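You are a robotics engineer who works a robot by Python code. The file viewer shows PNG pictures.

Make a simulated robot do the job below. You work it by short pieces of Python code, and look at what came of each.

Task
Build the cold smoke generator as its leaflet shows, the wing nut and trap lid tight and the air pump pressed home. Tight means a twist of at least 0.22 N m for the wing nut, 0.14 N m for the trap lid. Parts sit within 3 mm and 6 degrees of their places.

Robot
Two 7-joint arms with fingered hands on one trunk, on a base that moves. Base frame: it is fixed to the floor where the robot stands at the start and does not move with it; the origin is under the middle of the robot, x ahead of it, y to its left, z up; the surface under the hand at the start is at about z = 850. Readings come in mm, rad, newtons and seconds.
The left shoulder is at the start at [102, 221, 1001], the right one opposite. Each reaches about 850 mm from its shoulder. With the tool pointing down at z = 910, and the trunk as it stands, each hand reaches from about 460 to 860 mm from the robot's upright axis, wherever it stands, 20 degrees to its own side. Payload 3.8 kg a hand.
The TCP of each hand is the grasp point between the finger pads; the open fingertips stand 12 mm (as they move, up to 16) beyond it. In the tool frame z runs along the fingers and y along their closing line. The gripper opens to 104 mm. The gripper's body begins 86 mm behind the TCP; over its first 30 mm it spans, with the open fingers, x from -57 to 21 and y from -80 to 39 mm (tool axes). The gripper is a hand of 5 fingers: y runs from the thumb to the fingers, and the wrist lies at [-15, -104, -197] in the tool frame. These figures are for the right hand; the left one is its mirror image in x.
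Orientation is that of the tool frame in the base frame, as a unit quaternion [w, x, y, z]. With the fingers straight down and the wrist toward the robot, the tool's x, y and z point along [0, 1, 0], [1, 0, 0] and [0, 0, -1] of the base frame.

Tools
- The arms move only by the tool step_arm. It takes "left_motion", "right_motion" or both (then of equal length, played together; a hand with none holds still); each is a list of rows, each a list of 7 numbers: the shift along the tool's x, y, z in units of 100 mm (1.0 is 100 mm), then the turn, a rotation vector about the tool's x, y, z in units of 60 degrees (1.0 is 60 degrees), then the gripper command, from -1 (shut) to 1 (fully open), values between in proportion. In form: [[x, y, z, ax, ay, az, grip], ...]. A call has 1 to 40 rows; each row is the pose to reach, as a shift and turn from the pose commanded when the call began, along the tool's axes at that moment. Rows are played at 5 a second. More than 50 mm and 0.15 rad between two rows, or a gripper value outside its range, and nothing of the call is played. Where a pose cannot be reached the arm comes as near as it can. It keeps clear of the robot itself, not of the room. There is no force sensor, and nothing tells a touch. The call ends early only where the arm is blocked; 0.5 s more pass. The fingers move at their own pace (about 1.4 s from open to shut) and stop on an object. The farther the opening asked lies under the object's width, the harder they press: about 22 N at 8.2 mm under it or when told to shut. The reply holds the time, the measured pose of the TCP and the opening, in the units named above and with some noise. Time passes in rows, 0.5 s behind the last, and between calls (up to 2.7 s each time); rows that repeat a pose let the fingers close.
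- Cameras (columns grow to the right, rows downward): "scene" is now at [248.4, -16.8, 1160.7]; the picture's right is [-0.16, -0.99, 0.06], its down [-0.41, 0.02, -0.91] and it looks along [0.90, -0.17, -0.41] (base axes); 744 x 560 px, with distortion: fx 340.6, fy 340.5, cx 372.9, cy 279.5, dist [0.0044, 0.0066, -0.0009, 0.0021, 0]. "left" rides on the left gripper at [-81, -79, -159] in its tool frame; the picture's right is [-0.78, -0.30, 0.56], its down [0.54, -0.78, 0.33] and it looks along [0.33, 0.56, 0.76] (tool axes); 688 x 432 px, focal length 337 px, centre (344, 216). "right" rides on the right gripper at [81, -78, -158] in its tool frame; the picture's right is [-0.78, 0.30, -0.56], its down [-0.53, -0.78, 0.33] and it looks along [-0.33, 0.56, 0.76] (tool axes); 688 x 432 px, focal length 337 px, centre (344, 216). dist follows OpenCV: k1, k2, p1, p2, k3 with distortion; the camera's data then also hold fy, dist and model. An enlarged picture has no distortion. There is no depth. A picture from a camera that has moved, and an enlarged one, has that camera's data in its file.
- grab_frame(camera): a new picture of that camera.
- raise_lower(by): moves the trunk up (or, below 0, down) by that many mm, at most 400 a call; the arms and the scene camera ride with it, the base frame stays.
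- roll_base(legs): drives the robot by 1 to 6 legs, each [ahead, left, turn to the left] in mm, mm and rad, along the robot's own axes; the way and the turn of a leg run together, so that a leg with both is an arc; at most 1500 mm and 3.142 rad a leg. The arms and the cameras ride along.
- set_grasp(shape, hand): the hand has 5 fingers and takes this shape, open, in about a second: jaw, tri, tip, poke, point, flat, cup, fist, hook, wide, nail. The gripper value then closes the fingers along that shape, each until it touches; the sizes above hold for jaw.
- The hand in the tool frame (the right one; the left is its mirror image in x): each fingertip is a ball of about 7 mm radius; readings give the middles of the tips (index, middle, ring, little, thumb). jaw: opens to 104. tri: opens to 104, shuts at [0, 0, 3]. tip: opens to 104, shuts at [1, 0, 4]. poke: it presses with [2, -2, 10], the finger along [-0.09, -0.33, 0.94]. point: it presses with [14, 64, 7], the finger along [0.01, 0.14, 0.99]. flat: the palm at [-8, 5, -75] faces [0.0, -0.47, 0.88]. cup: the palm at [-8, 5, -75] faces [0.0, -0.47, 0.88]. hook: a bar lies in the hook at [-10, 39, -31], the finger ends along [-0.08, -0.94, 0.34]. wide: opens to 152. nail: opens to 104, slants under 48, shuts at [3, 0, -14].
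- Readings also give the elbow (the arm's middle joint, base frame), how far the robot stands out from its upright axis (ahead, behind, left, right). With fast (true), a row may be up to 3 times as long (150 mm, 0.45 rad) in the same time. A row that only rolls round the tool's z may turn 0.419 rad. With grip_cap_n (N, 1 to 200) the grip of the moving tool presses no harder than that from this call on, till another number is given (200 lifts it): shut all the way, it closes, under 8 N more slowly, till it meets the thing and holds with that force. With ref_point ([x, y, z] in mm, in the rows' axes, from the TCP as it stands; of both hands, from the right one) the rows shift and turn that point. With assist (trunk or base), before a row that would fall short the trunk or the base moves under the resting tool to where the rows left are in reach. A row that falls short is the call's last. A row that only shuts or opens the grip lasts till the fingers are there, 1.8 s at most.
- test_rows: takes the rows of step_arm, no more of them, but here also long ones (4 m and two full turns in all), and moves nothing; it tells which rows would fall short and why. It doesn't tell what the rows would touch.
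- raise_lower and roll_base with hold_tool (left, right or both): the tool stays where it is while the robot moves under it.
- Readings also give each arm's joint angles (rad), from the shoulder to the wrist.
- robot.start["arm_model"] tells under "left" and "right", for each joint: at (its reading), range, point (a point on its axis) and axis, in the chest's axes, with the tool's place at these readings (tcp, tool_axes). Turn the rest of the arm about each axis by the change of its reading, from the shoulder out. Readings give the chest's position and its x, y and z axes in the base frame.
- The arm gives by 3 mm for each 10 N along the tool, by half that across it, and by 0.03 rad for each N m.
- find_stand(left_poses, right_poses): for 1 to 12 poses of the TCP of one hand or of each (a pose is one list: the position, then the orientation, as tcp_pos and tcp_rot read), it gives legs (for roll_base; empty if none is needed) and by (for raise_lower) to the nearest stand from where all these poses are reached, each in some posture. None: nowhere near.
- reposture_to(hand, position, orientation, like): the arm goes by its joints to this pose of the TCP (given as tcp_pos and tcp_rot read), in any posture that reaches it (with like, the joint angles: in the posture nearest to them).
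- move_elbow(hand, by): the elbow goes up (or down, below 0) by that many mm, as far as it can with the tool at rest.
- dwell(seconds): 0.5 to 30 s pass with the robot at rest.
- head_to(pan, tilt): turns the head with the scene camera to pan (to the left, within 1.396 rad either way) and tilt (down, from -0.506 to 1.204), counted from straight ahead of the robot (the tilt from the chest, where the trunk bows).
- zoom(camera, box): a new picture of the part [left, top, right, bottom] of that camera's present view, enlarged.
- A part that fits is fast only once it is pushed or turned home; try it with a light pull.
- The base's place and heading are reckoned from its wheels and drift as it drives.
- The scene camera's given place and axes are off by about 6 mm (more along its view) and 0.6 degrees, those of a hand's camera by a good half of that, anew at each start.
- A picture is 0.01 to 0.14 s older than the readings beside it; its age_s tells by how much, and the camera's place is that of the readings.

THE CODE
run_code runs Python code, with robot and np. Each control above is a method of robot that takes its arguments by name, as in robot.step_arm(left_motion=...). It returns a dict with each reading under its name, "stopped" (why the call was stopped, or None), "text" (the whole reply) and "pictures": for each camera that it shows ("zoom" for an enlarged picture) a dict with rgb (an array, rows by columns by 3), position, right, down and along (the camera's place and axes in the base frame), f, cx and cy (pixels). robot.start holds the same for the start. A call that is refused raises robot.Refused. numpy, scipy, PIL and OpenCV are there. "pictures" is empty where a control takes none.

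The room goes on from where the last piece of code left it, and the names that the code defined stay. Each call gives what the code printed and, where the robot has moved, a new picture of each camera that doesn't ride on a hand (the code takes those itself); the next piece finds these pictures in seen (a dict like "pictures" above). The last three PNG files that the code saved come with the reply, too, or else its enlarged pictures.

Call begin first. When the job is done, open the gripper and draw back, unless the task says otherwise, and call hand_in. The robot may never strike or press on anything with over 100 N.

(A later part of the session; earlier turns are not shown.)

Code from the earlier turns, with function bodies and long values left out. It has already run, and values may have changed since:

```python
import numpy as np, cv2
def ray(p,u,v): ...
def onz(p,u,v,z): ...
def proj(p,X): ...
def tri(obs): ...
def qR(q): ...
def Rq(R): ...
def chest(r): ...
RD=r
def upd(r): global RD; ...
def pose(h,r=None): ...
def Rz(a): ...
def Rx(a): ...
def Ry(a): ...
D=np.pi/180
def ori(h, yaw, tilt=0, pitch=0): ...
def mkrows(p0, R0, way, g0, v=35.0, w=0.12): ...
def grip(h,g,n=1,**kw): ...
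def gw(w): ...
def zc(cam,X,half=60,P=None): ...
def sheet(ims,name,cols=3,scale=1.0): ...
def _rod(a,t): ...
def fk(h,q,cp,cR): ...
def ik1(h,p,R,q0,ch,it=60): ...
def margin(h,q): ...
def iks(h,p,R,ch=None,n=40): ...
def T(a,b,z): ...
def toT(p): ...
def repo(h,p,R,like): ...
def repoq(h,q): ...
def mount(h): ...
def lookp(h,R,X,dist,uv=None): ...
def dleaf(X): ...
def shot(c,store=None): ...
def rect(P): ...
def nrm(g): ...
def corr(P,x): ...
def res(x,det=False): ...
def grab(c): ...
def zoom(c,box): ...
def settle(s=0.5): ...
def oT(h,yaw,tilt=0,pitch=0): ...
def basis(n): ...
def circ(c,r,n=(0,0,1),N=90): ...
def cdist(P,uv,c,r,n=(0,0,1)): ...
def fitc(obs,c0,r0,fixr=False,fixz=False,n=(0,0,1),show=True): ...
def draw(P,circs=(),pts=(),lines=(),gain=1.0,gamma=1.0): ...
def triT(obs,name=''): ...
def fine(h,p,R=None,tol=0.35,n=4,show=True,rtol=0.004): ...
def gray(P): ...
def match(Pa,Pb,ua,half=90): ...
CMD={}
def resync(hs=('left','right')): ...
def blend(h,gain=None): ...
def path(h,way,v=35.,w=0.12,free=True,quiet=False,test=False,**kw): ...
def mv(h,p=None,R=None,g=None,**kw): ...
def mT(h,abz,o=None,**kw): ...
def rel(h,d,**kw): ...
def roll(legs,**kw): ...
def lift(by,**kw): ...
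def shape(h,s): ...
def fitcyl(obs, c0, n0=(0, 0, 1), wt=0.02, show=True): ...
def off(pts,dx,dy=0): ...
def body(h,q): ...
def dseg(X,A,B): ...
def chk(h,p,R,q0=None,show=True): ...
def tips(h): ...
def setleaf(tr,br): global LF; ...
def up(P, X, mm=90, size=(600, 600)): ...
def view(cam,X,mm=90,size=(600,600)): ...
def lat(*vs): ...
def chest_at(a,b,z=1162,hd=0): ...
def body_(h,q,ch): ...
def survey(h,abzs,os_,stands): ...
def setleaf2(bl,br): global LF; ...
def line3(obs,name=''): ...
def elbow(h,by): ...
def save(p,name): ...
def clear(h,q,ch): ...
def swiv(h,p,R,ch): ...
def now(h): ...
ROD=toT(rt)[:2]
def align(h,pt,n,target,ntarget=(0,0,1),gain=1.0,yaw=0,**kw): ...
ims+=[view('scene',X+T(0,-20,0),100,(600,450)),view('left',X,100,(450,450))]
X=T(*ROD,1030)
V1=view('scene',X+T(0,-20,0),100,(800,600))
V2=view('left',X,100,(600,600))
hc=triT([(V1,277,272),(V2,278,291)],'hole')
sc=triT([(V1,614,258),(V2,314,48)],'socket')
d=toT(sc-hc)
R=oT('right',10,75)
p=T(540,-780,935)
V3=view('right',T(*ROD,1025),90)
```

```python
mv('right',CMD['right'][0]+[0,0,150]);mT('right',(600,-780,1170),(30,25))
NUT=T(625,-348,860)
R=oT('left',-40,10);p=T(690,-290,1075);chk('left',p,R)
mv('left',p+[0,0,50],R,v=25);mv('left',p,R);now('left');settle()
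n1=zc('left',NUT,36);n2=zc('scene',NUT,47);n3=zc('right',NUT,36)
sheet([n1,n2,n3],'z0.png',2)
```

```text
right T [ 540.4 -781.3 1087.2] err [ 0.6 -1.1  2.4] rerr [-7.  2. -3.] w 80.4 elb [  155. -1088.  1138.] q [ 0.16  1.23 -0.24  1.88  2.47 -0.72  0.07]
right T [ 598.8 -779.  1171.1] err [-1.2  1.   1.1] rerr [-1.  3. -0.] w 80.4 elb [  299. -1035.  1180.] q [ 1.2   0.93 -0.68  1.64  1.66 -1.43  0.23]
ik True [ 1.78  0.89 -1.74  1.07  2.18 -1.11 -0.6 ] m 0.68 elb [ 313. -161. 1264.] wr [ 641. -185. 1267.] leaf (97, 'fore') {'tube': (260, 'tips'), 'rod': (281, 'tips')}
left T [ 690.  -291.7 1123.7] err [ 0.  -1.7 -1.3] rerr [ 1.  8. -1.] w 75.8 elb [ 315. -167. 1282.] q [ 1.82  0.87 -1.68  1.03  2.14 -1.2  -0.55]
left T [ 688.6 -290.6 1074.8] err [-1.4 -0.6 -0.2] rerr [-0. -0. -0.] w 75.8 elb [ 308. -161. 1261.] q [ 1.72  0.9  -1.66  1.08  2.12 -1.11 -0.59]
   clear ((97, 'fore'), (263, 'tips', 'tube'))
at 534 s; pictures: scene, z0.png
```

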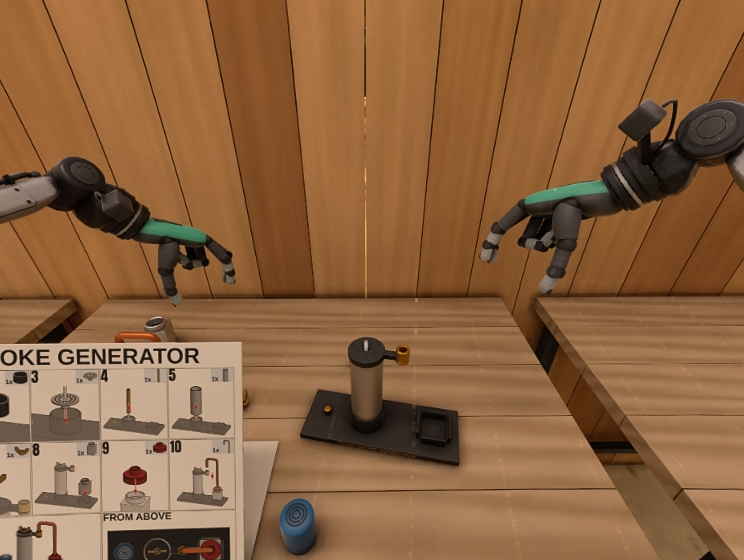

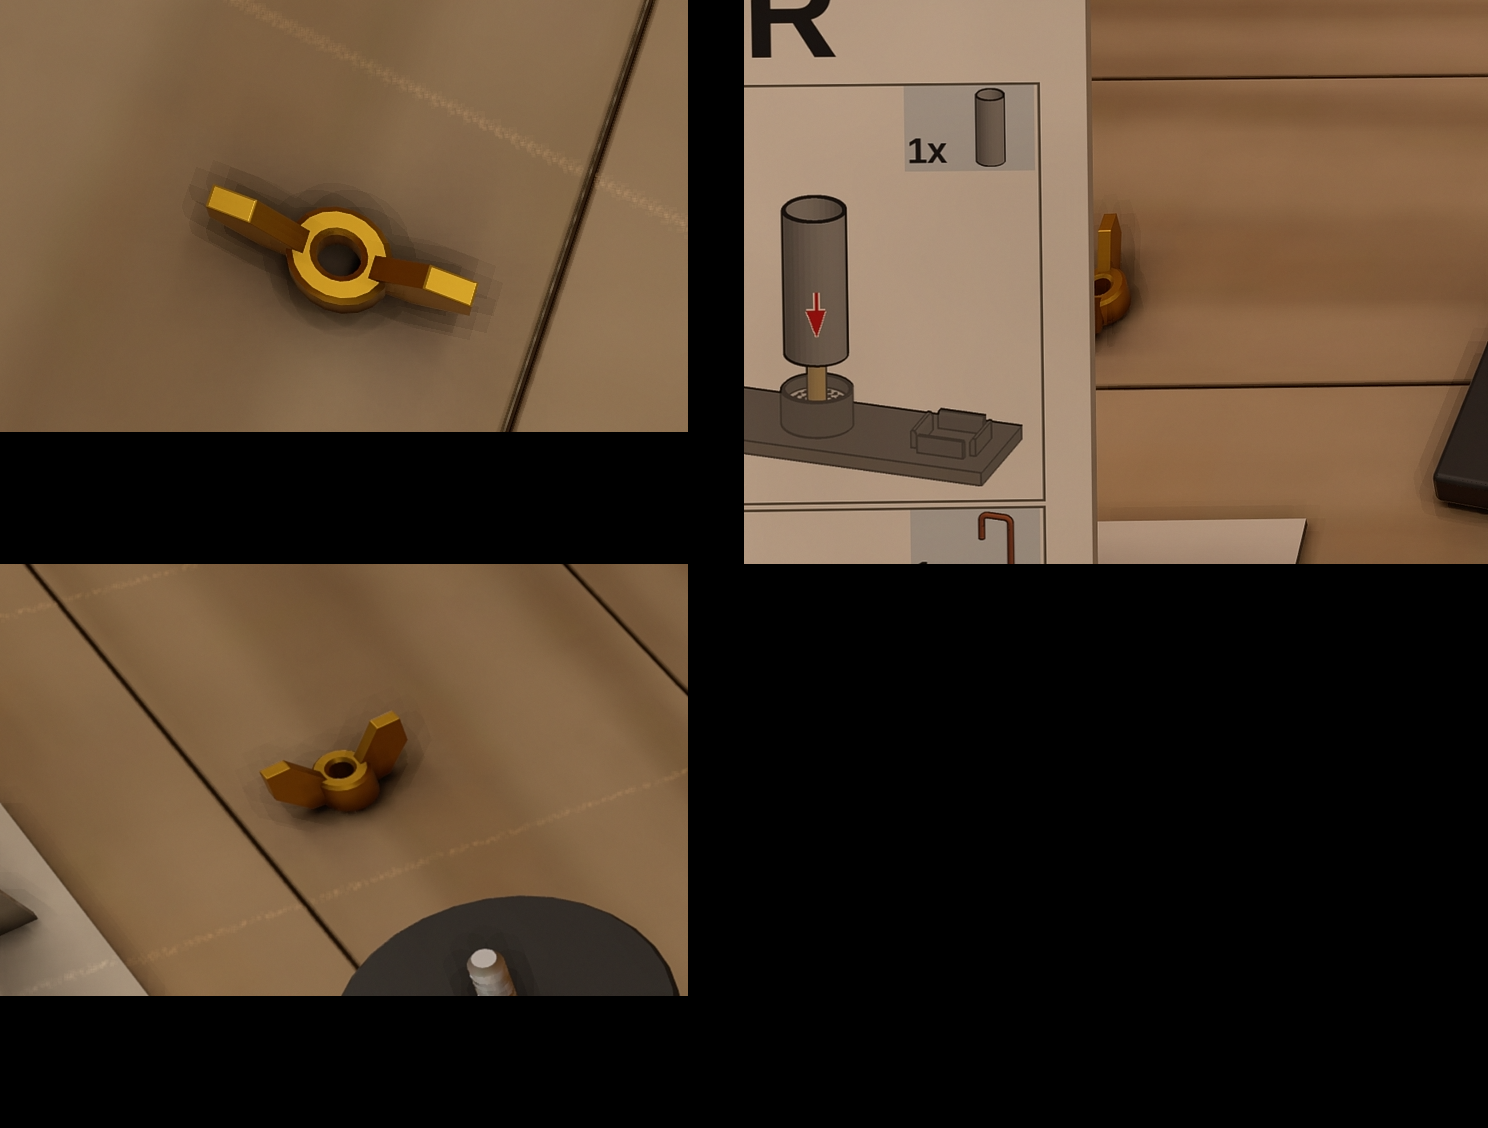

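```python
nc=triT([(n1,339,255),(n3,341,768-564),(n2,1102-744,286)],'hub top')
w1=triT([(n1,232,204),(n3,385,719-564)],'far wing top');w2=triT([(n1,451,287),(n3,275,771-564)],'near wing top')
d=toT(w1-w2);print(d,np.arctan2(d[1],d[0])/D)
zt=(w1[2]+w2[2])/2
A=onz(n1,212,196,zt);B=onz(n1,474,295,zt);print('span at top',np.linalg.norm(A-B),'thick',np.linalg.norm(onz(n1,215,186,zt)-onz(n1,208,206,zt)))
print('hub dia',np.linalg.norm(onz(n1,355,210,nc[2]-1)-onz(n1,322,303,nc[2]-1)),'bore',np.linalg.norm(onz(n1,348,228,nc[2])-onz(n1,330,281,nc[2])))
# wing outline in its own plane from the right camera
e=(w1-w2);e[2]=0;e/=np.linalg.norm(e);nn_=np.cross(e,[0,0,1.])
for uv in [(399,719),(407,742),(393,768),(378,778),(375,730),(360,762),(264,780),(277,800),(300,806),(325,805),(290,771),(315,780)]:
    o_,d_=ray(n3,uv[0],uv[1]-564);X=o_+d_*(((nc+nn_*2)-o_)@nn_)/(d_@nn_);print(uv,round((X-nc)@e,1),round(X[2]-850,1))
save(up(n3,nc,60,(800,600)),'z0.png')
```

```text
hub top [ 625.1  -342.1   858.42] [1.48 1.2  0.4 ]
far wing top [ 641.49 -340.89  868.39] [1.4 1.4]
near wing top [ 608.39 -342.64  867.81] [1.22 1.22]
[33.104  1.759  0.577] 3.0414133181612737
span at top 39.45994057021727 thick 3.5795976033597268
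hub dia 16.548963064348406 bore 9.361227376753147
(399, 719) 20.9 18.5
(407, 742) 20.7 8.9
(393, 768) 14.3 1.7
(378, 778) 9.2 0.6
(375, 730) 13.4 18.5
(360, 762) 6.2 9.5
(264, 780) -19.6 18.7
(277, 800) -18.8 9.7
(300, 806) -13.8 3.7
(325, 805) -7.4 -0.2
(290, 771) -12.4 17.7
(315, 780) -7.2 10.5
at 534 s; pictures: z0.png
```

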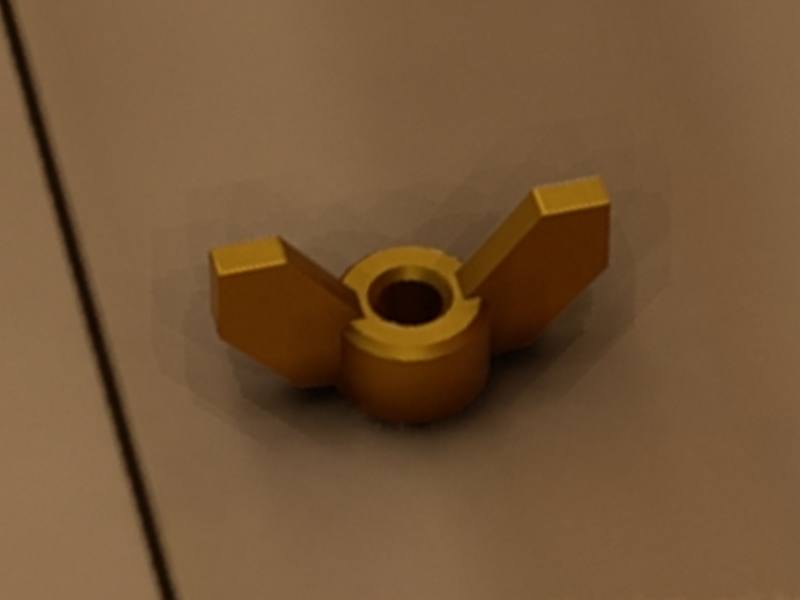

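```python
OBST={'tube':((*ROD,862),(*ROD,1032),29),'rod':((*ROD,862),(*ROD,1049),3),'sock':((575.5,-632,1020),(575.5,-632,1043),11),'pipe':((632,-165,1040),(632,-240,1040),7)}
for st in [(105,-430,1234,0),(105,-480,1234,15),(100,-520,1234,25),(105,-430,1234,15)]:
    print(st,swiv('right',T(641,-341,868),oT('right',93,0),chest_at(*st)))
    print('    ',swiv('right',T(641,-341,868),oT('right',93,15),chest_at(*st)))
```

```text
(105, -430, 1234, 0) (26, (73, 'cam'), (26, 'fore', 'tube'), array([ 1.4 ,  0.06, -1.73,  0.8 ,  2.12, -0.93, -1.14]), array([ 414., -640., 1159.]))
     None
(105, -480, 1234, 15) (20, (73, 'cam'), (20, 'fore', 'tube'), array([ 1.46,  0.37, -1.82,  1.11,  2.1 , -0.74, -0.91]), array([ 474., -691., 1177.]))
     (14, (104, 'fore'), (14, 'fore', 'tube'), array([ 1.37,  0.17, -1.7 ,  0.65,  2.28, -1.1 , -1.06]), array([ 464., -635., 1154.]))
(100, -520, 1234, 25) (23, (73, 'cam'), (23, 'fore', 'tube'), array([ 1.5 ,  0.52, -1.88,  1.2 ,  2.08, -0.65, -0.8 ]), array([ 506., -708., 1188.]))
     (14, (107, 'cam'), (14, 'fore', 'tube'), array([ 1.39,  0.38, -1.73,  0.83,  2.29, -0.99, -0.96]), array([ 497., -668., 1161.]))
(105, -430, 1234, 15) (24, (73, 'cam'), (24, 'fore', 'tube'), array([ 1.49,  0.52, -1.86,  1.24,  2.12, -0.73, -0.96]), array([ 472., -685., 1186.]))
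     (17, (107, 'cam'), (17, 'fore', 'tube'), array([ 1.4 ,  0.36, -1.74,  0.86,  2.3 , -1.06, -1.06]), array([ 471., -640., 1162.]))
at 534 s; pictures: none, as the robot has not moved
```

```python
def swiv(h,p,R,ch,all_=False):
    out=[]
    q,ok=ik1(h,p,R,np.array([1.5,0.4,-1.5,1.0,1.9,-0.9,-0.5]),ch,60)
    if not ok: return None
    # walk along the null space both ways
    for sg in (1,-1):
        qq=q.copy();prev=None
        for k in range(14):
            if margin(h,qq).min()>0.12 and qq[3]>0.35:
                dl,ob=clear(h,qq,ch);out.append((min(dl[0],ob[0]),dl,ob,qq.round(2),toT(fk(h,qq,*ch)[2][3]).round()))
            pp,RR,pts,axs=fk(h,qq,*ch);J=np.vstack([np.cross(axs,pp-pts).T/200,axs.T]);nv=np.linalg.svd(J)[2][-1]
            if prev is None: nv=nv*np.sign(nv[2])*sg
            elif nv@prev<0: nv=-nv
            prev=nv;qq,ok=ik1(h,p,R,qq+0.22*nv,ch,10)
            if not ok: break
    return (max(out,key=lambda x:x[0]) if not all_ else out) if out else None
res_=[]
for b in [-280,-350,-420,-490]:
    for hd in [0,15,28]:
        for z in [1234,1300,1330]:
            r_=swiv('right',T(641,-341,868),oT('right',93,0),chest_at(105,b,z,hd))
            if r_: res_.append((r_[0],b,hd,z,r_[1:]))
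res_.sort(key=lambda x:-x[0])
for x in res_[:10]: print(x)
```

```text
(71, -280, 28, 1330, ((73, 'cam'), (71, 'fore', 'tube'), array([ 1.48,  1.02, -2.26,  1.39,  2.68, -0.53, -1.61]), array([ 481., -600., 1293.])))
(69, -280, 28, 1300, ((73, 'cam'), (69, 'fore', 'tube'), array([ 1.68,  1.05, -2.42,  1.49,  2.7 , -0.52, -1.58]), array([ 483., -605., 1290.])))
(68, -280, 15, 1330, ((69, 'fore'), (68, 'fore', 'tube'), array([ 1.42,  0.67, -2.19,  1.13,  2.69, -0.66, -1.61]), array([ 447., -585., 1273.])))
(66, -350, 28, 1300, ((73, 'cam'), (66, 'fore', 'tube'), array([ 1.64,  0.88, -2.37,  1.45,  2.68, -0.46, -1.45]), array([ 502., -630., 1286.])))
(66, -350, 28, 1330, ((73, 'cam'), (66, 'fore', 'tube'), array([ 1.46,  0.86, -2.23,  1.34,  2.63, -0.47, -1.46]), array([ 498., -626., 1286.])))
(64, -280, 15, 1300, ((73, 'cam'), (64, 'fore', 'tube'), array([ 1.52,  0.73, -2.2 ,  1.25,  2.63, -0.66, -1.53]), array([ 448., -599., 1263.])))
(63, -350, 15, 1330, ((73, 'cam'), (63, 'fore', 'tube'), array([ 1.4 ,  0.5 , -2.18,  1.06,  2.68, -0.62, -1.5 ]), array([ 458., -608., 1266.])))
(63, -420, 28, 1300, ((73, 'cam'), (63, 'fore', 'tube'), array([ 1.6 ,  0.7 , -2.33,  1.35,  2.68, -0.42, -1.33]), array([ 514., -646., 1280.])))
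(62, -420, 28, 1330, ((73, 'cam'), (62, 'fore', 'tube'), array([ 1.44,  0.68, -2.2 ,  1.24,  2.61, -0.45, -1.33]), array([ 508., -643., 1278.])))
(58, -350, 15, 1300, ((73, 'cam'), (58, 'fore', 'tube'), array([ 1.5 ,  0.56, -2.19,  1.18,  2.62, -0.61, -1.42]), array([ 462., -623., 1258.])))
at 534 s; pictures: none, as the robot has not moved
```

```python
mT('left',(620,-300,1230),(-40,10));mT('left',(480,-320,1330),(-40,10))
mT('right',(580,-780,1230),(40,0))
shape('right','tip')
lift(70)
roll([[15,200,0],[0,0,0.45]])
upd(robot.head_to(pan=-0.5,tilt=0.65));settle()
S=grab('scene')
print(toT(RD['left_tcp_pos']),toT(RD['right_tcp_pos']),toT(RD['left_elbow']),toT(RD['right_elbow']))
```

```text
left T [ 619.3 -300.2 1230.3] err [-0.7 -0.2  0.3] rerr [ 0. -2.  1.] w 75.8 elb [ 266. -131. 1312.] q [ 2.02  1.05 -1.62  1.34  2.08 -1.35 -0.32]
left T [ 479.9 -319.7 1328.4] err [-0.1  0.3 -1.6] rerr [ 0. -2.  1.] w 75.8 elb [ 198. -104. 1316.] q [ 2.31  1.26 -1.53  1.71  2.14 -1.57 -0.01]
right T [ 579.1 -777.7 1231.8] err [-0.9  2.3  1.8] rerr [-5. -4.  3.] w 80.4 elb [  318. -1028.  1227.] q [ 1.42  0.89 -0.74  1.77  1.48 -1.61  0.1 ]
chest [  58.984 -593.982 1317.   ] [0.9472, 0.3204, -0.0144] [-389.0, 68.0]
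robot T [ 100.59  -392.092    0.782] [549.0, 368.0, 546.0, 492.0]
[ 334.635   26.825 1399.8  ] [ 625.079 -342.829 1300.6  ] [  33.18   104.988 1336.1  ] [ 489.93  -657.584 1269.   ]
at 547 s; pictures: scene
```

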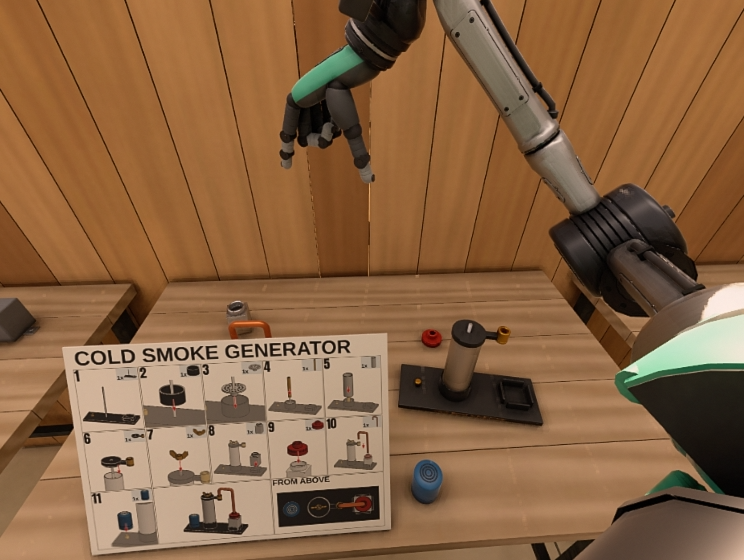

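```python
rt=onz(S,471.5,323,1049.3);ROD=toT(rt)[:2];print(ROD)
setleaf2(onz(S,91,555,853),onz(S,391,529,853));tr=toT(onz(S,387,333,1127));print(tr,toT(onz(S,62,348,1127)))
setleaf(tr,toT(onz(S,391,529,853)))
def obst():
    global OBST
    OBST={'tube':((*ROD,862),(*ROD,1015),30),'rod':((*ROD,862),(*ROD,1049),3),'sock':((ROD[0]-10,ROD[1]-55,1020),(ROD[0]-10,ROD[1]-55,1036),12)}
obst()
NUT=T(625+ROD[0]-585.2,-342+ROD[1]+576.5,860)
Rn=oT('right',93,0)
mv('right',np.r_[NUT[:2],1230]+T(25,0,0),Rn,g=gw(24))
elbow('right',170);resync('right')
for z in [1050,868]: chk('right',np.r_[NUT[:2],z]+T(16,0,0),Rn)
```

```text
[ 590.14 -575.14]
[[ 474.   -1. 1130.]
 [ 488. -424. 1130.]
 [ 358. -429.  853.]
 [ 344.   -6.  853.]]
[ 497.526 -422.002 1127.   ] [ 481.855  -17.146 1127.   ]
right T [ 654.4 -338.8 1230.4] err [-0.5  1.9  0.4] rerr [ 0.  0. -3.] w 32.1 elb [ 491. -642. 1244.] q [ 1.16  0.7  -0.57  1.49  1.5  -1.68 -0.55]
right elbow [ 465. -697. 1410.] [2.136, 0.913, -2.023, 1.491, 2.314, -1.094, -0.747] [0.2 0.5 0. ]
ik True [ 1.84  0.94 -2.12  1.57  2.25 -0.75 -0.9 ] m 0.45 elb [ 480. -695. 1351.] wr [ 666. -444. 1247.] leaf (78, 'cam') {'tube': (155, 'tips'), 'rod': (179, 'tips'), 'sock': (218, 'fore')}
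ik True [ 1.36  0.76 -2.02  1.24  2.39 -0.55 -1.25] m 0.48 elb [ 490. -648. 1255.] wr [ 666. -444. 1065.] leaf (75, 'cam') {'tube': (65, 'fore'), 'rod': (63, 'fore'), 'sock': (99, 'fore')}
at 552 s; pictures: scene
```

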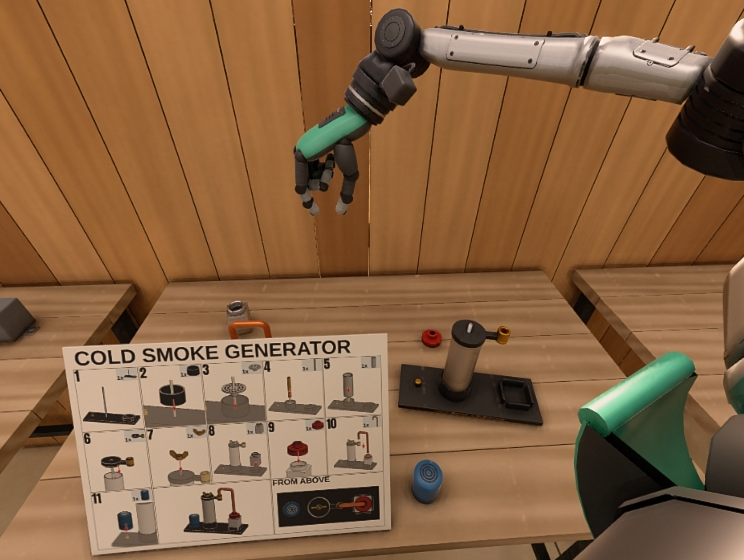

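```python
for z in [1080,980,915]:
    mv('right',np.r_[NUT[:2],z]+T(16,0,0),Rn,v=20)
    if now('right')<50: break
    if z==980: m0=zc('right',NUT,40)
settle()
m1=zc('right',NUT,45)
sheet([draw(m0,pts=[NUT]),draw(m1,pts=[NUT])],'z0.png',2);print(RD['right_fingertips'])
```

```text
right T [ 647.9 -340.  1081.8] err [2.  0.6 1.8] rerr [-2. -2.  3.] w 24.6 elb [ 479. -700. 1363.] q [ 1.9   0.95 -2.09  1.58  2.24 -0.81 -0.85]
   clear ((106, 'cam'), (182, 'tips', 'tube'))
right T [ 646.8 -341.7  979. ] err [ 0.9 -1.  -1. ] rerr [2. 2. 5.] w 24.6 elb [ 486. -686. 1319.] q [ 1.66  0.9  -2.09  1.49  2.26 -0.65 -1.  ]
   clear ((43, 'cam'), (137, 'cam', 'tube'))
Traceback (most recent call last):
  File "code117", line 8, in <module>
    sheet([draw(m0,pts=[NUT]),draw(m1,pts=[NUT])],'z0.png',2);print(RD['right_fingertips'])
                ^^
NameError: name 'm0' is not defined
at 557 s; pictures: scene, 816_zoom.png
```

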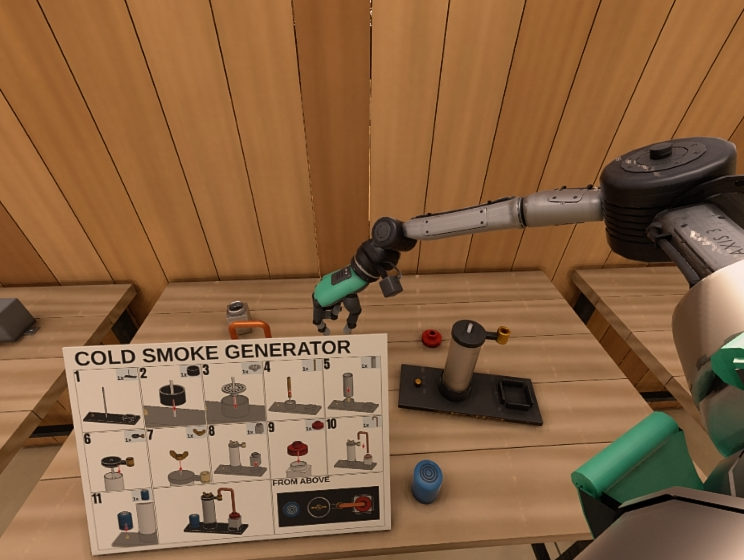

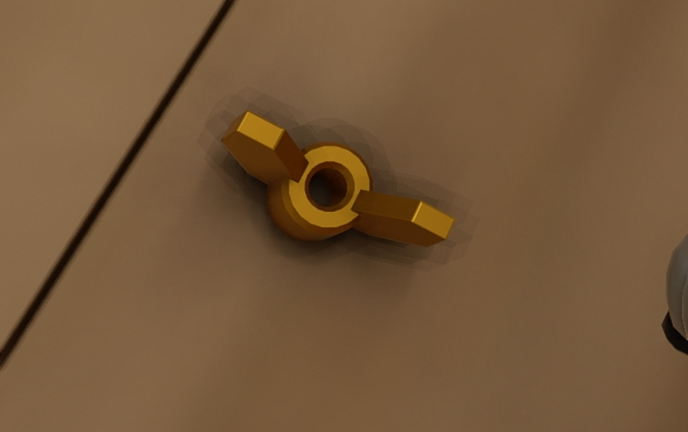

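```python
nc=onz(m1,329,185,860);wa=onz(m1,261,131,869.7);wb=onz(m1,433,220,869.7);print(toT(nc),toT(wa),toT(wb))
d=toT(wb-wa);wd=np.arctan2(d[1],d[0])/D;print(wd)
e=T(np.cos(wd*D),np.sin(wd*D),0);Rn=oT('right',wd+90,0)
pn=nc+e*15.5;pn[2]=866.5
mv('right',pn+[0,0,40],Rn,v=15);now('right');settle()
m2=zc('right',nc+e*8,50)
save(draw(m2,pts=[nc,wa,wb]),'z0.png');print(RD['right_fingertips'])
```

```text
[ 625.213 -337.31   860.   ] [ 609.068 -338.482  869.7  ] [ 641.909 -336.382  869.7  ]
3.6582425016593567
right T [ 638.3 -337.1  907.3] err [-2.3 -0.8  0.8] rerr [3. 6. 1.] w 24.6 elb [ 490. -663. 1277.] q [ 1.47  0.82 -2.05  1.37  2.31 -0.57 -1.13]
   clear ((54, 'cam'), (90, 'fore', 'rod'))
[[0.7, 19.2, 3.8], [-9.3, -4.0, -47.2], [-25.0, -7.0, -55.2], [-36.4, -7.3, -61.8], [0.2, -19.6, 2.9]]
at 559 s; pictures: scene, z0.png
```

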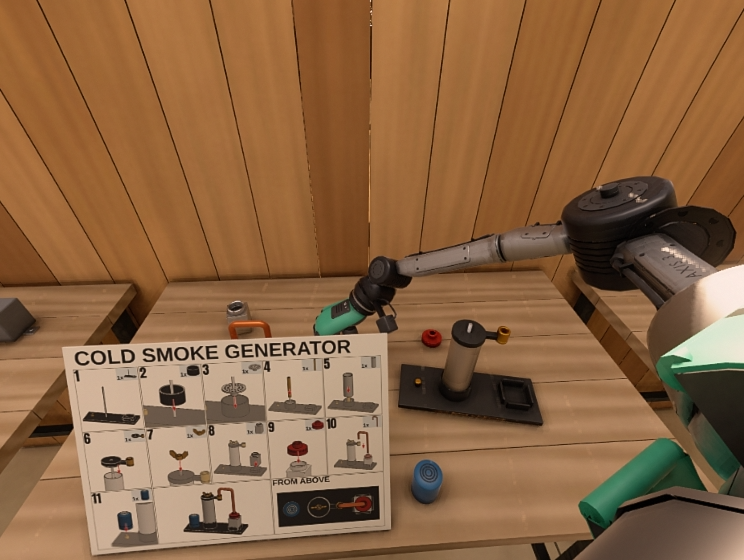

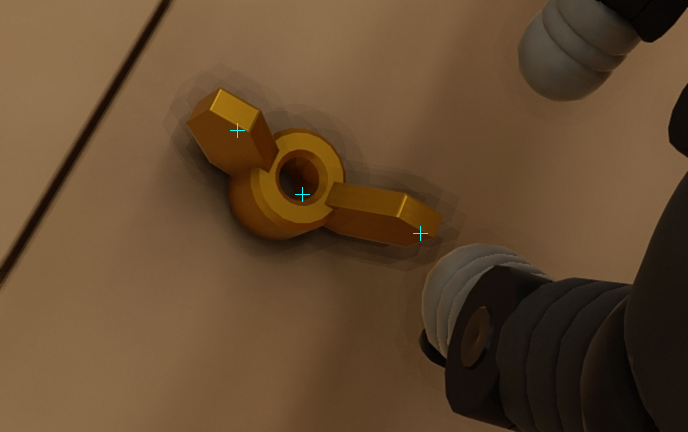

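```python
nc2=onz(m2,301,176,860);print(toT(nc2),toT(CMD['right'][0]-pose('right')[0]))
nc=0.3*nc+0.7*nc2
pn=nc+e*15;pn[2]=865.5
mv('right',pn+[0,0,15],Rn,v=10)
mv('right',pn,Rn,v=4,free=False);now('right')
m3=zc('right',nc+e*8,55)
grip('right',gw(10));grip('right',-1,grip_cap_n=10)
m4=zc('right',nc+e*8,55)
sheet([m3,m4],'z0.png',2)
```

```text
[ 623.702 -335.04   860.   ] [ 1.697  0.691 -0.9  ]
right T [ 639.5 -333.7  881.4] err [0.3 1.1 0.9] rerr [4. 3. 1.] w 24.6 elb [ 492. -651. 1264.] q [ 1.42  0.78 -2.05  1.31  2.36 -0.55 -1.2 ]
right T [ 638.3 -333.2  865.7] err [-0.8  1.6  0.2] rerr [-1. -4.  1.] w 24.6 elb [ 491. -645. 1254.] q [ 1.37  0.76 -2.02  1.27  2.36 -0.53 -1.23]
   clear ((69, 'cam'), (63, 'fore', 'rod'))
right w 9.1 [[0.6, 12.1, 4.0], [-9.3, -4.0, -47.2], [-25.0, -7.0, -55.2], [-35.2, -7.6, -61.7], [-0.1, -13.8, 2.3]] [710.4, -117.4, 866.1]
right w 1.6 [[0.6, 5.6, 4.1], [-8.8, -4.2, -51.6], [-24.5, -6.4, -59.3], [-36.2, -8.5, -66.1], [0.2, -7.0, 2.3]] [710.4, -117.4, 866.1]
at 564 s; pictures: scene, z0.png
```

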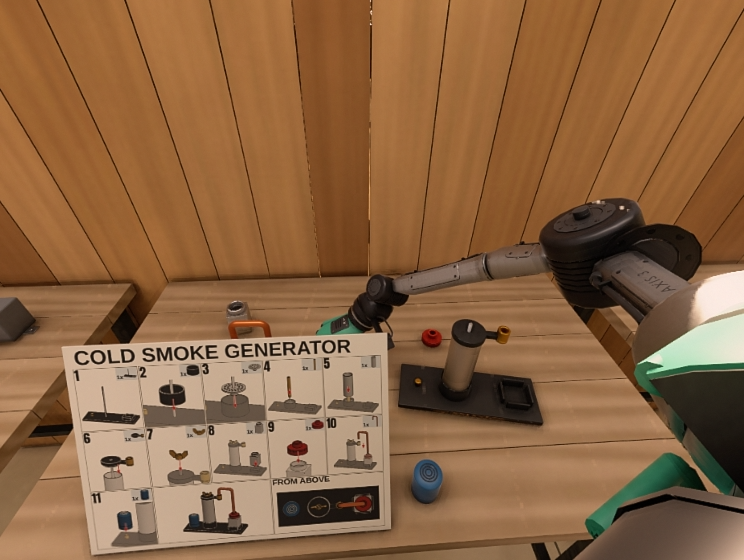

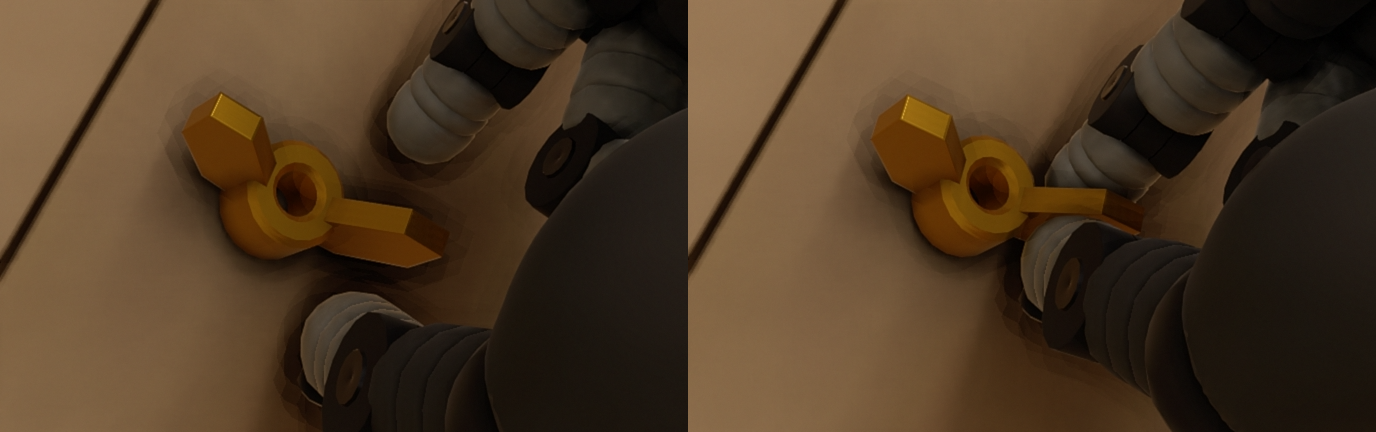

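```python
rel('right',(0,0,15),v=4,free=False)
m3=zc('right',CMD['right'][0]+T(-8,0,-5),55)
rel('right',(25,0,60),v=15);now('right')
m4=zc('right',CMD['right'][0]+T(-8,0,-5),55)
sheet([m3,m4],'z0.png',2)
```

```text
right T [ 639.1 -332.9  881. ] err [-0.1  1.9  0.5] rerr [ 1. -6.  1.] w 1.4 elb [ 495. -654. 1267.] q [ 1.41  0.78 -2.04  1.31  2.34 -0.54 -1.18]
right T [ 663.8 -334.1  939.9] err [-0.3  0.7 -0.6] rerr [ 1. -6.  1.] w 1.2 elb [ 496. -658. 1294.] q [ 1.52  0.81 -2.03  1.31  2.33 -0.65 -1.13]
   clear ((62, 'cam'), (117, 'cam', 'tube'))
at 567 s; pictures: scene, z0.png
```

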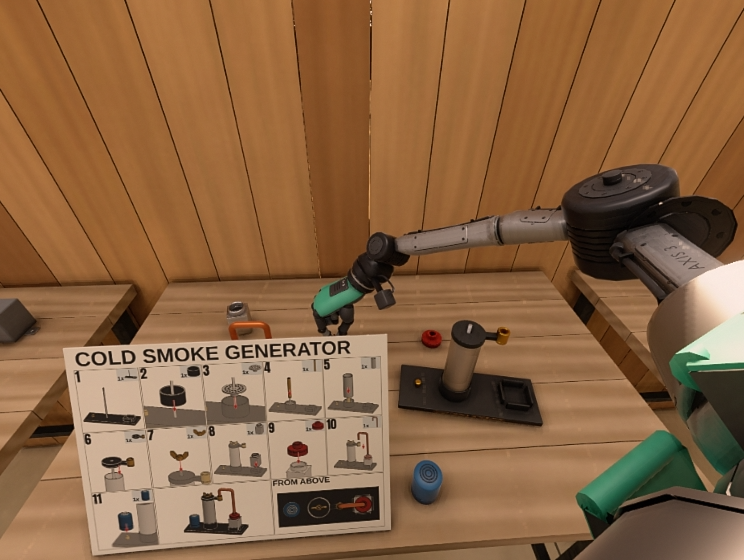

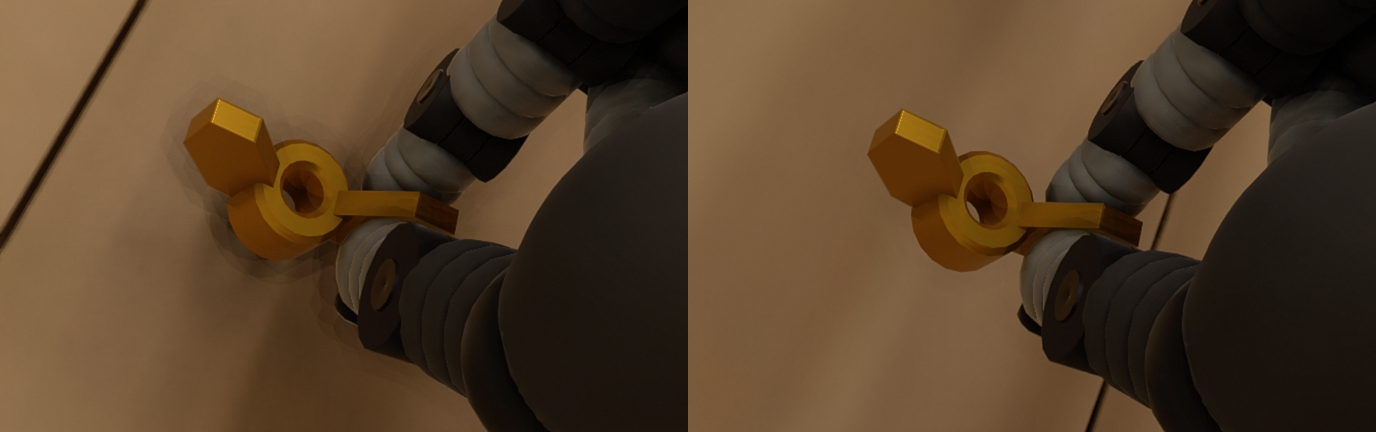

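```python
rel('right',(0,0,260),v=25);now('right')
def sweep(h,p,yaws,ch,q0):
    q=np.array(q0);out=[]
    for y in yaws:
        q,ok=ik1(h,p,oT(h,y,0),q,ch);out.append((y,ok,round(float(margin(h,q).min()),2),int(margin(h,q).argmin())+1,clear(h,q,ch)[0][0]))
    return out
for st in [(90,-590,1234),(90,-590,1310),(90,-480,1234),(90,-480,1310),(40,-480,1234),(90,-400,1310)]:
    ch=chest_at(*st);q,_=ik1('right',T(*ROD,1050),oT('right',40,0),[1.8,0.7,-1.6,1.7,1.5,-1.1,0.5],ch)
    print(st,[(x[0],x[2],x[3],x[4]) for x in sweep('right',T(*ROD,1050),range(40,171,20),ch,q) if x[1]][-3:],[(x[0],x[2],x[3],x[4]) for x in sweep('right',T(*ROD,1050),range(40,-101,-20),ch,q) if x[1]][-3:])
```

```text
right T [ 664.2 -334.1 1200.6] err [0.2 0.5 0.2] rerr [ 1. -5.  1.] w 1.2 elb [ 473. -689. 1400.] q [ 2.07  0.9  -2.02  1.46  2.31 -1.06 -0.8 ]
   clear ((167, 'tips'), (249, 'tips', 'tube'))
(90, -590, 1234) [(120, 0.52, 6, 119), (140, 0.27, 6, 113), (160, 0.03, 6, 110)] [(-60, 0.07, 6, 86), (-80, 0.01, 6, 85), (-100, 0.01, 6, 96)]
(90, -590, 1310) [(100, 0.81, 2, 127), (120, 0.62, 6, 119), (140, 0.35, 6, 113)] [(-60, 0.12, 6, 86), (-80, 0.01, 6, 85), (-100, 0.01, 6, 96)]
(90, -480, 1234) [(120, 0.46, 6, 119), (140, 0.23, 6, 113), (160, 0.03, 6, 111)] [(-60, 0.08, 6, 85), (-80, 0.01, 6, 85), (-100, 0.01, 6, 96)]
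(90, -480, 1310) [(120, 0.56, 6, 119), (140, 0.32, 6, 113), (160, 0.13, 6, 111)] [(-60, 0.13, 6, 85), (-80, 0.01, 6, 85), (-100, 0.01, 6, 96)]
(40, -480, 1234) [(100, 0.6, 6, 127), (120, 0.34, 6, 119), (140, 0.07, 6, 113)] [(-60, 0.16, 6, 83), (-80, 0.02, 6, 83), (-100, 0.01, 6, 96)]
(90, -400, 1310) [(120, 0.48, 6, 119), (140, 0.27, 6, 113), (160, 0.1, 6, 110)] [(-60, 0.19, 6, 84), (-80, 0.03, 6, 84), (-100, 0.01, 6, 96)]
at 570 s; pictures: scene
```

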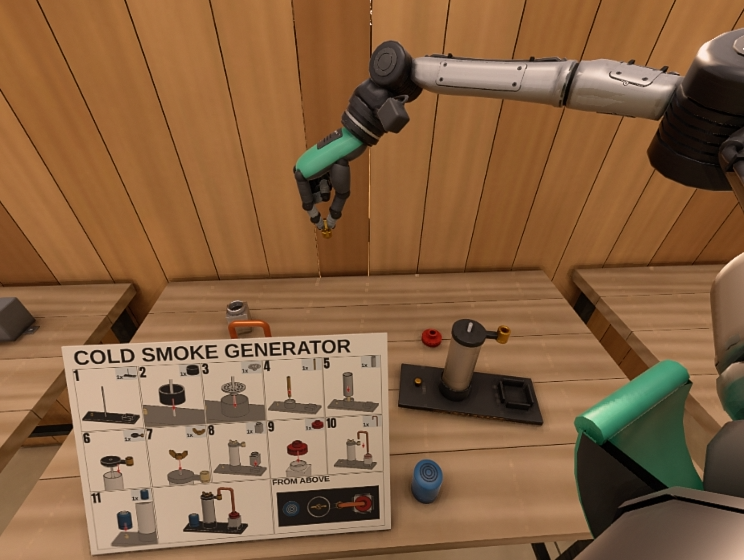

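```python
roll([[0,0,-0.46],[-8,-185,0]])
lift(-45,hold_tool='both')
upd(robot.head_to(pan=-0.15,tilt=0.6));settle()
S=grab('scene')
print(toT(RD['left_tcp_pos']),toT(RD['right_tcp_pos']),toT(RD['left_elbow']),toT(RD['right_elbow']),RD['right_gripper_width'])
```

```text
robot T [  94.108 -578.667    0.311] [596.0, 391.0, 545.0, 508.0]
chest [  72.65  -581.521 1272.5  ] [0.9505, 0.3087, -0.0355] [-341.0, 116.0]
[ 490.507 -312.889 1399.2  ] [ 622.519 -782.435 1201.2  ] [ 284.371 -123.181 1316.2  ] [  291.468 -1011.346  1364.2  ] 2.0
at 576 s; pictures: scene
```

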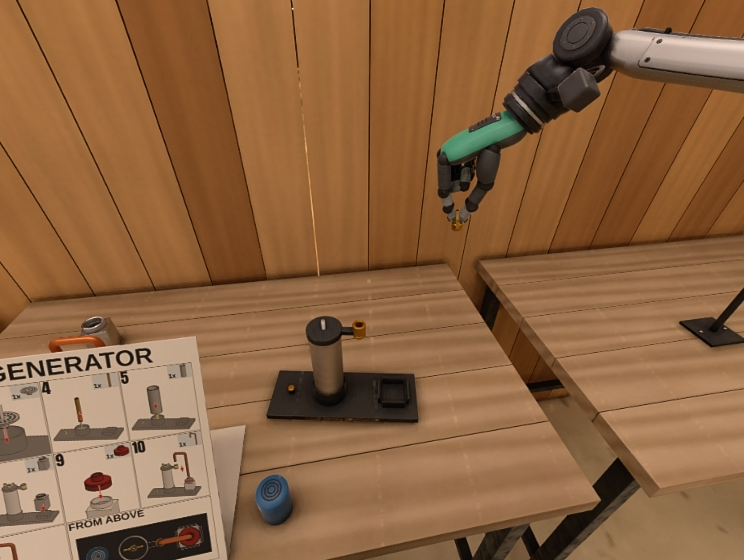

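```python
rt=onz(S,323.5,321,1049.3);ROD=toT(rt)[:2];print(ROD);obst()
tr=toT(onz(S,196,336,1127));print(tr);setleaf(tr,[358,tr[1]-5,853])
print('plate end',toT(onz(S,418,421,862)),toT(onz(S,415,374,862)))
Rn=oT('right',85,0)
chk('right',T(590,-830,866),Rn)
mT('right',(590,-830,1000),Rn,v=25);now('right')
mT('right',(590,-830,885),Rn,v=15);now('right')
a0=view('scene',T(575,-830,875),70,(450,450))
mT('right',(590,-830,866),Rn,v=3,free=False)
a1=view('scene',T(575,-830,860),70,(450,450));a2=zc('right',CMD['right'][0]+T(-8,0,-5),55)
sheet([a0,a1,a2],'z0.png',2)
```

```text
[ 585.969 -576.42 ]
[ 497.177 -431.667 1127.   ]
plate end [ 508.996 -724.992  862.   ] [ 608.486 -745.498  862.   ]
ik True [ 1.48  0.85 -2.03  1.22  2.48 -0.88 -1.6 ] m 0.39 elb [  321. -1005.  1232.] wr [ 596. -935. 1063.] leaf (382, 'palm') {'tube': (162, 'tips'), 'rod': (189, 'tips'), 'sock': (148, 'palm')}
right T [ 591.6 -832.5  997.7] err [ 1.6 -2.5 -2.3] rerr [-4.  1. -1.] w 2.0 elb [  295. -1032.  1281.] q [ 1.78  0.99 -2.01  1.43  2.37 -1.06 -1.35]
   clear ((362, 'palm'), (135, 'palm', 'sock'))
right T [ 588.6 -831.8  886.1] err [-1.4 -1.8  1.1] rerr [-4.  1. -1.] w 2.0 elb [  315. -1011.  1240.] q [ 1.49  0.89 -1.98  1.26  2.41 -0.91 -1.54]
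   clear ((379, 'palm'), (142, 'palm', 'sock'))
right T [ 589.9 -829.4  866.1] err [-0.1  0.6  0.1] rerr [-4.  1. -1.] w 2.0 elb [  317. -1005.  1225.] q [ 1.44  0.86 -1.96  1.22  2.42 -0.9  -1.57]
at 583 s; pictures: scene, z0.png
```

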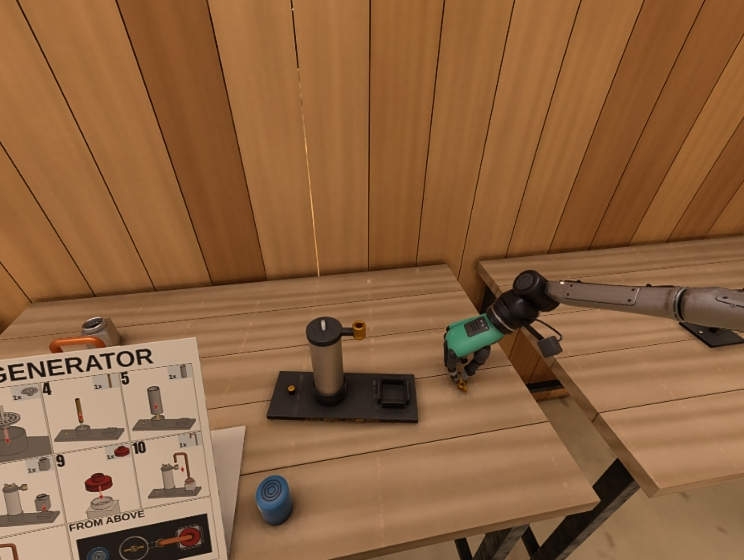

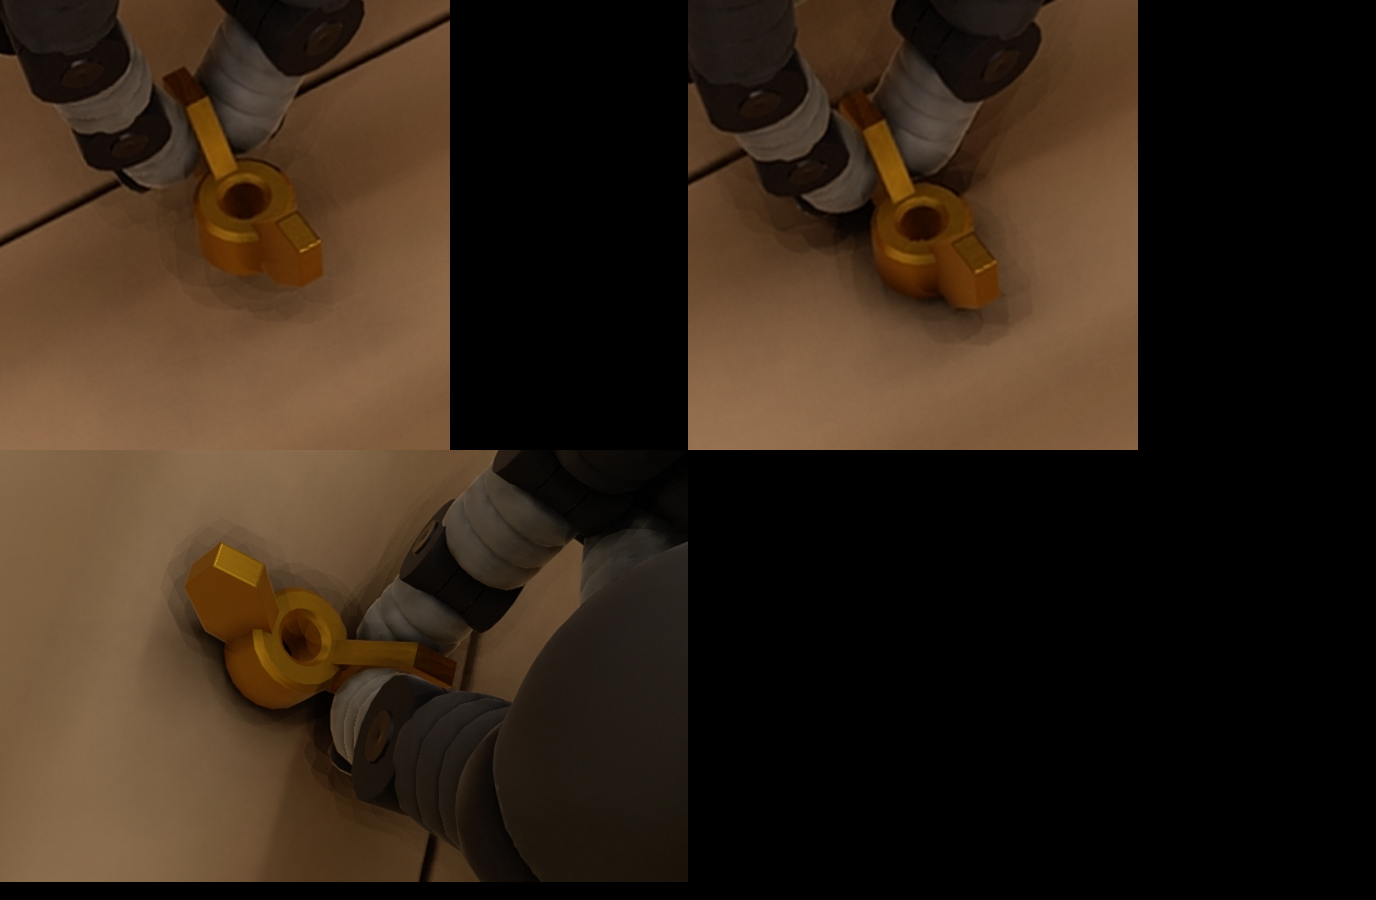

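```python
rel('right',(0,0,-0.5),free=False)
grip('right',gw(26))
rel('right',(0,0,45),v=10)
NUT=T(575,-829,860)
m1=zc('right',NUT,45)
mT('right',(575,-829,915),oT('right',-3,0),g=gw(58));now('right');settle()
m2=zc('right',NUT,45);m3=view('scene',NUT,60,(450,432))
sheet([m1,m2,m3],'z0.png',2)
```

```text
right T [ 590.6 -829.8  865.3] err [ 0.6  0.2 -0.2] rerr [-4.  1. -3.] w 2.0 elb [  318. -1006.  1226.] q [ 1.44  0.86 -1.96  1.22  2.42 -0.9  -1.58]
right w 26.6 [[0.5, 20.3, 4.0], [-8.2, -4.8, -48.3], [-24.7, -8.5, -56.5], [-37.0, -8.3, -62.1], [-0.1, -20.6, 2.4]] [819.9, -604.6, 865.1]
right T [ 589.9 -832.5  910.9] err [-0.1 -2.5  0.4] rerr [-6.  1. -1.] w 26.7 elb [  308. -1020.  1244.] q [ 1.52  0.92 -1.95  1.31  2.36 -0.95 -1.48]
right T [ 573.8 -829.8  914.3] err [-1.2 -0.8 -0.7] rerr [ 5.  3. -1.] w 56.2 elb [  264. -1054.  1246.] q [ 1.56  1.13 -1.98  1.98  0.68 -0.88  1.32]
   clear ((280, 'cam'), (99, 'cam', 'sock'))
at 590 s; pictures: scene, z0.png
```

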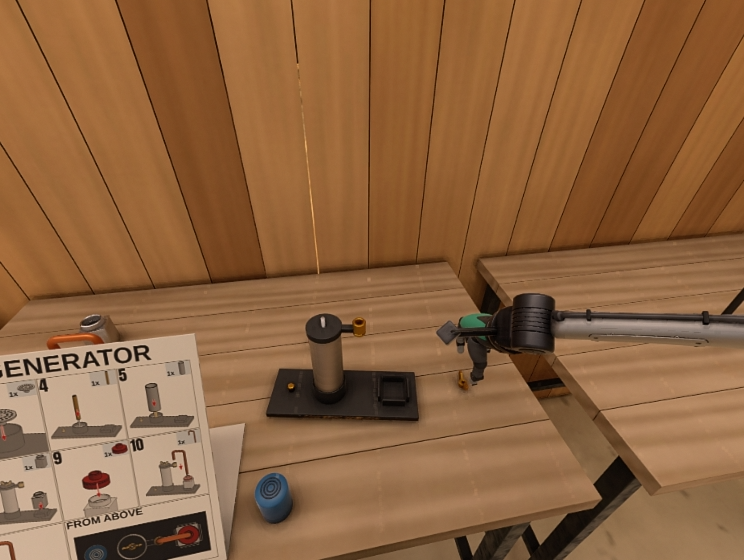

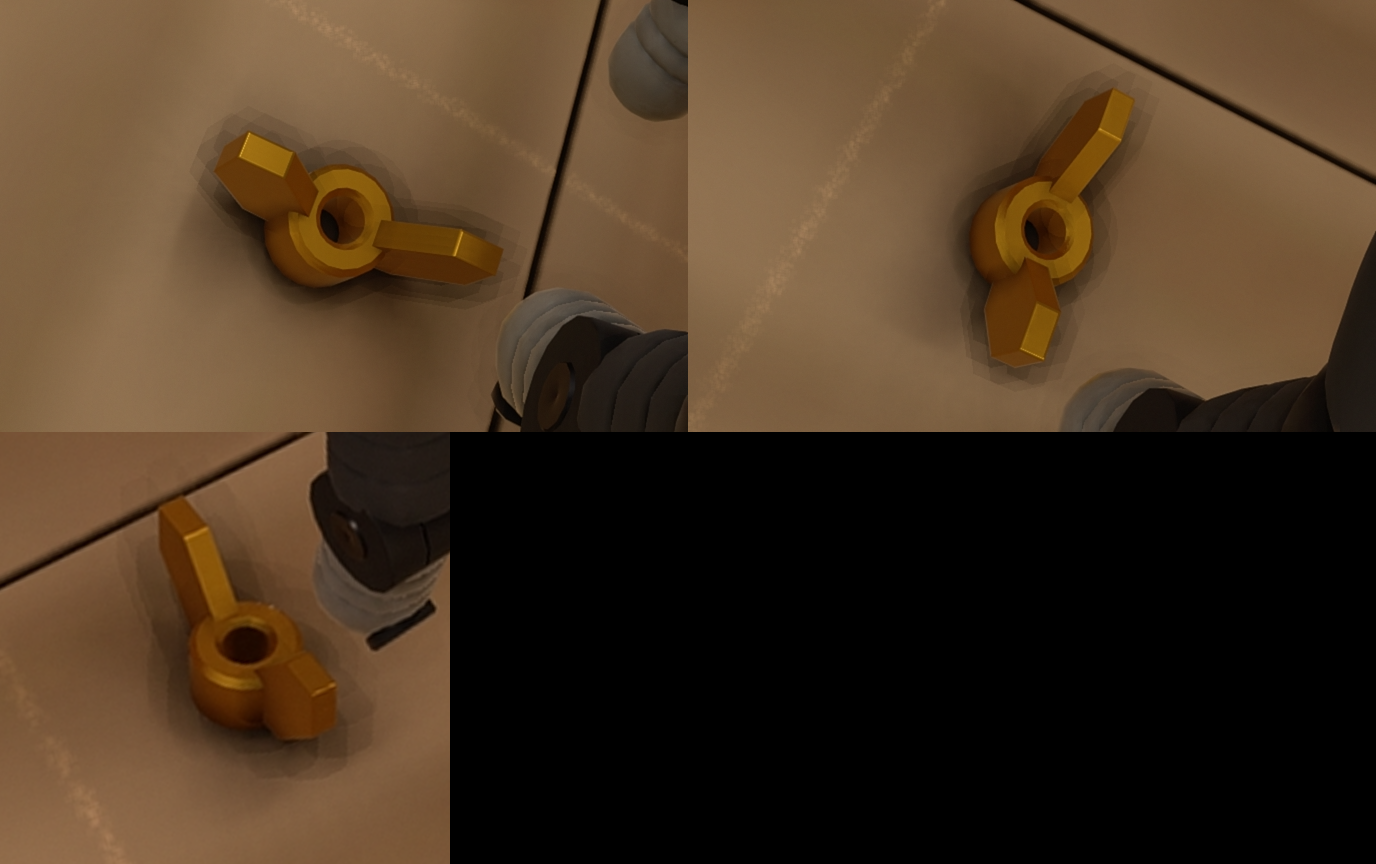

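```python
nc=triT([(m1,341,216),(m2,361,227),(m3,246,208)],'hub top')
wa=triT([(m1,266,156),(m2,352,332),(m3,310,240)],'near');wb=triT([(m1,479,246),(m2,429,114),(m3,182,83)],'far')
print('m2 only',toT(onz(m2,361,227,860)),toT(onz(m2,352,332,869.7)),toT(onz(m2,429,114,869.7)))
d=toT(wb-wa);wd=np.arctan2(d[1],d[0])/D;print(wd)
Rn=oT('right',wd,0)
nc=0.5*(nc+onz(m2,361,227,860))
pn=nc.copy();pn[2]=868
mv('right',pn+[0,0,18],Rn,v=10,g=gw(54))
mv('right',pn,Rn,v=4)
m3=zc('right',nc,60);m4=view('scene',nc,70,(450,432))
print(RD['right_fingertips'])
sheet([draw(m3,pts=tips('right')[[0,4]]),m4],'z0.png',2)
```

```text
hub top [ 573.2  -830.57  863.31] [0.41 0.41 0.77]
near [ 557.05 -830.65  872.88] [0.82 0.2  0.65]
far [ 589.23 -830.29  874.27] [0.73 0.04 0.73]
m2 only [ 574.771 -831.905  860.   ] [ 557.73  -831.915  869.7  ] [ 591.225 -832.174  869.7  ]
0.6439495024166875
right T [ 572.7 -830.9  886.8] err [-1.3  0.3  0.8] rerr [1. 8. 3.] w 55.0 elb [  265. -1051.  1235.] q [ 1.51  1.11 -2.    1.93  0.63 -0.78  1.29]
right T [ 575.7 -831.8  868.1] err [ 1.7 -0.6  0.1] rerr [-0. -3. -0.] w 55.0 elb [  270. -1046.  1231.] q [ 1.46  1.08 -2.01  1.88  0.56 -0.75  1.35]
[[-0.2, 33.8, 4.8], [-8.2, -2.8, -46.8], [-25.7, -7.4, -55.4], [-36.0, -8.9, -62.4], [-0.1, -35.3, 3.4]]
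at 593 s; pictures: scene, z0.png
```

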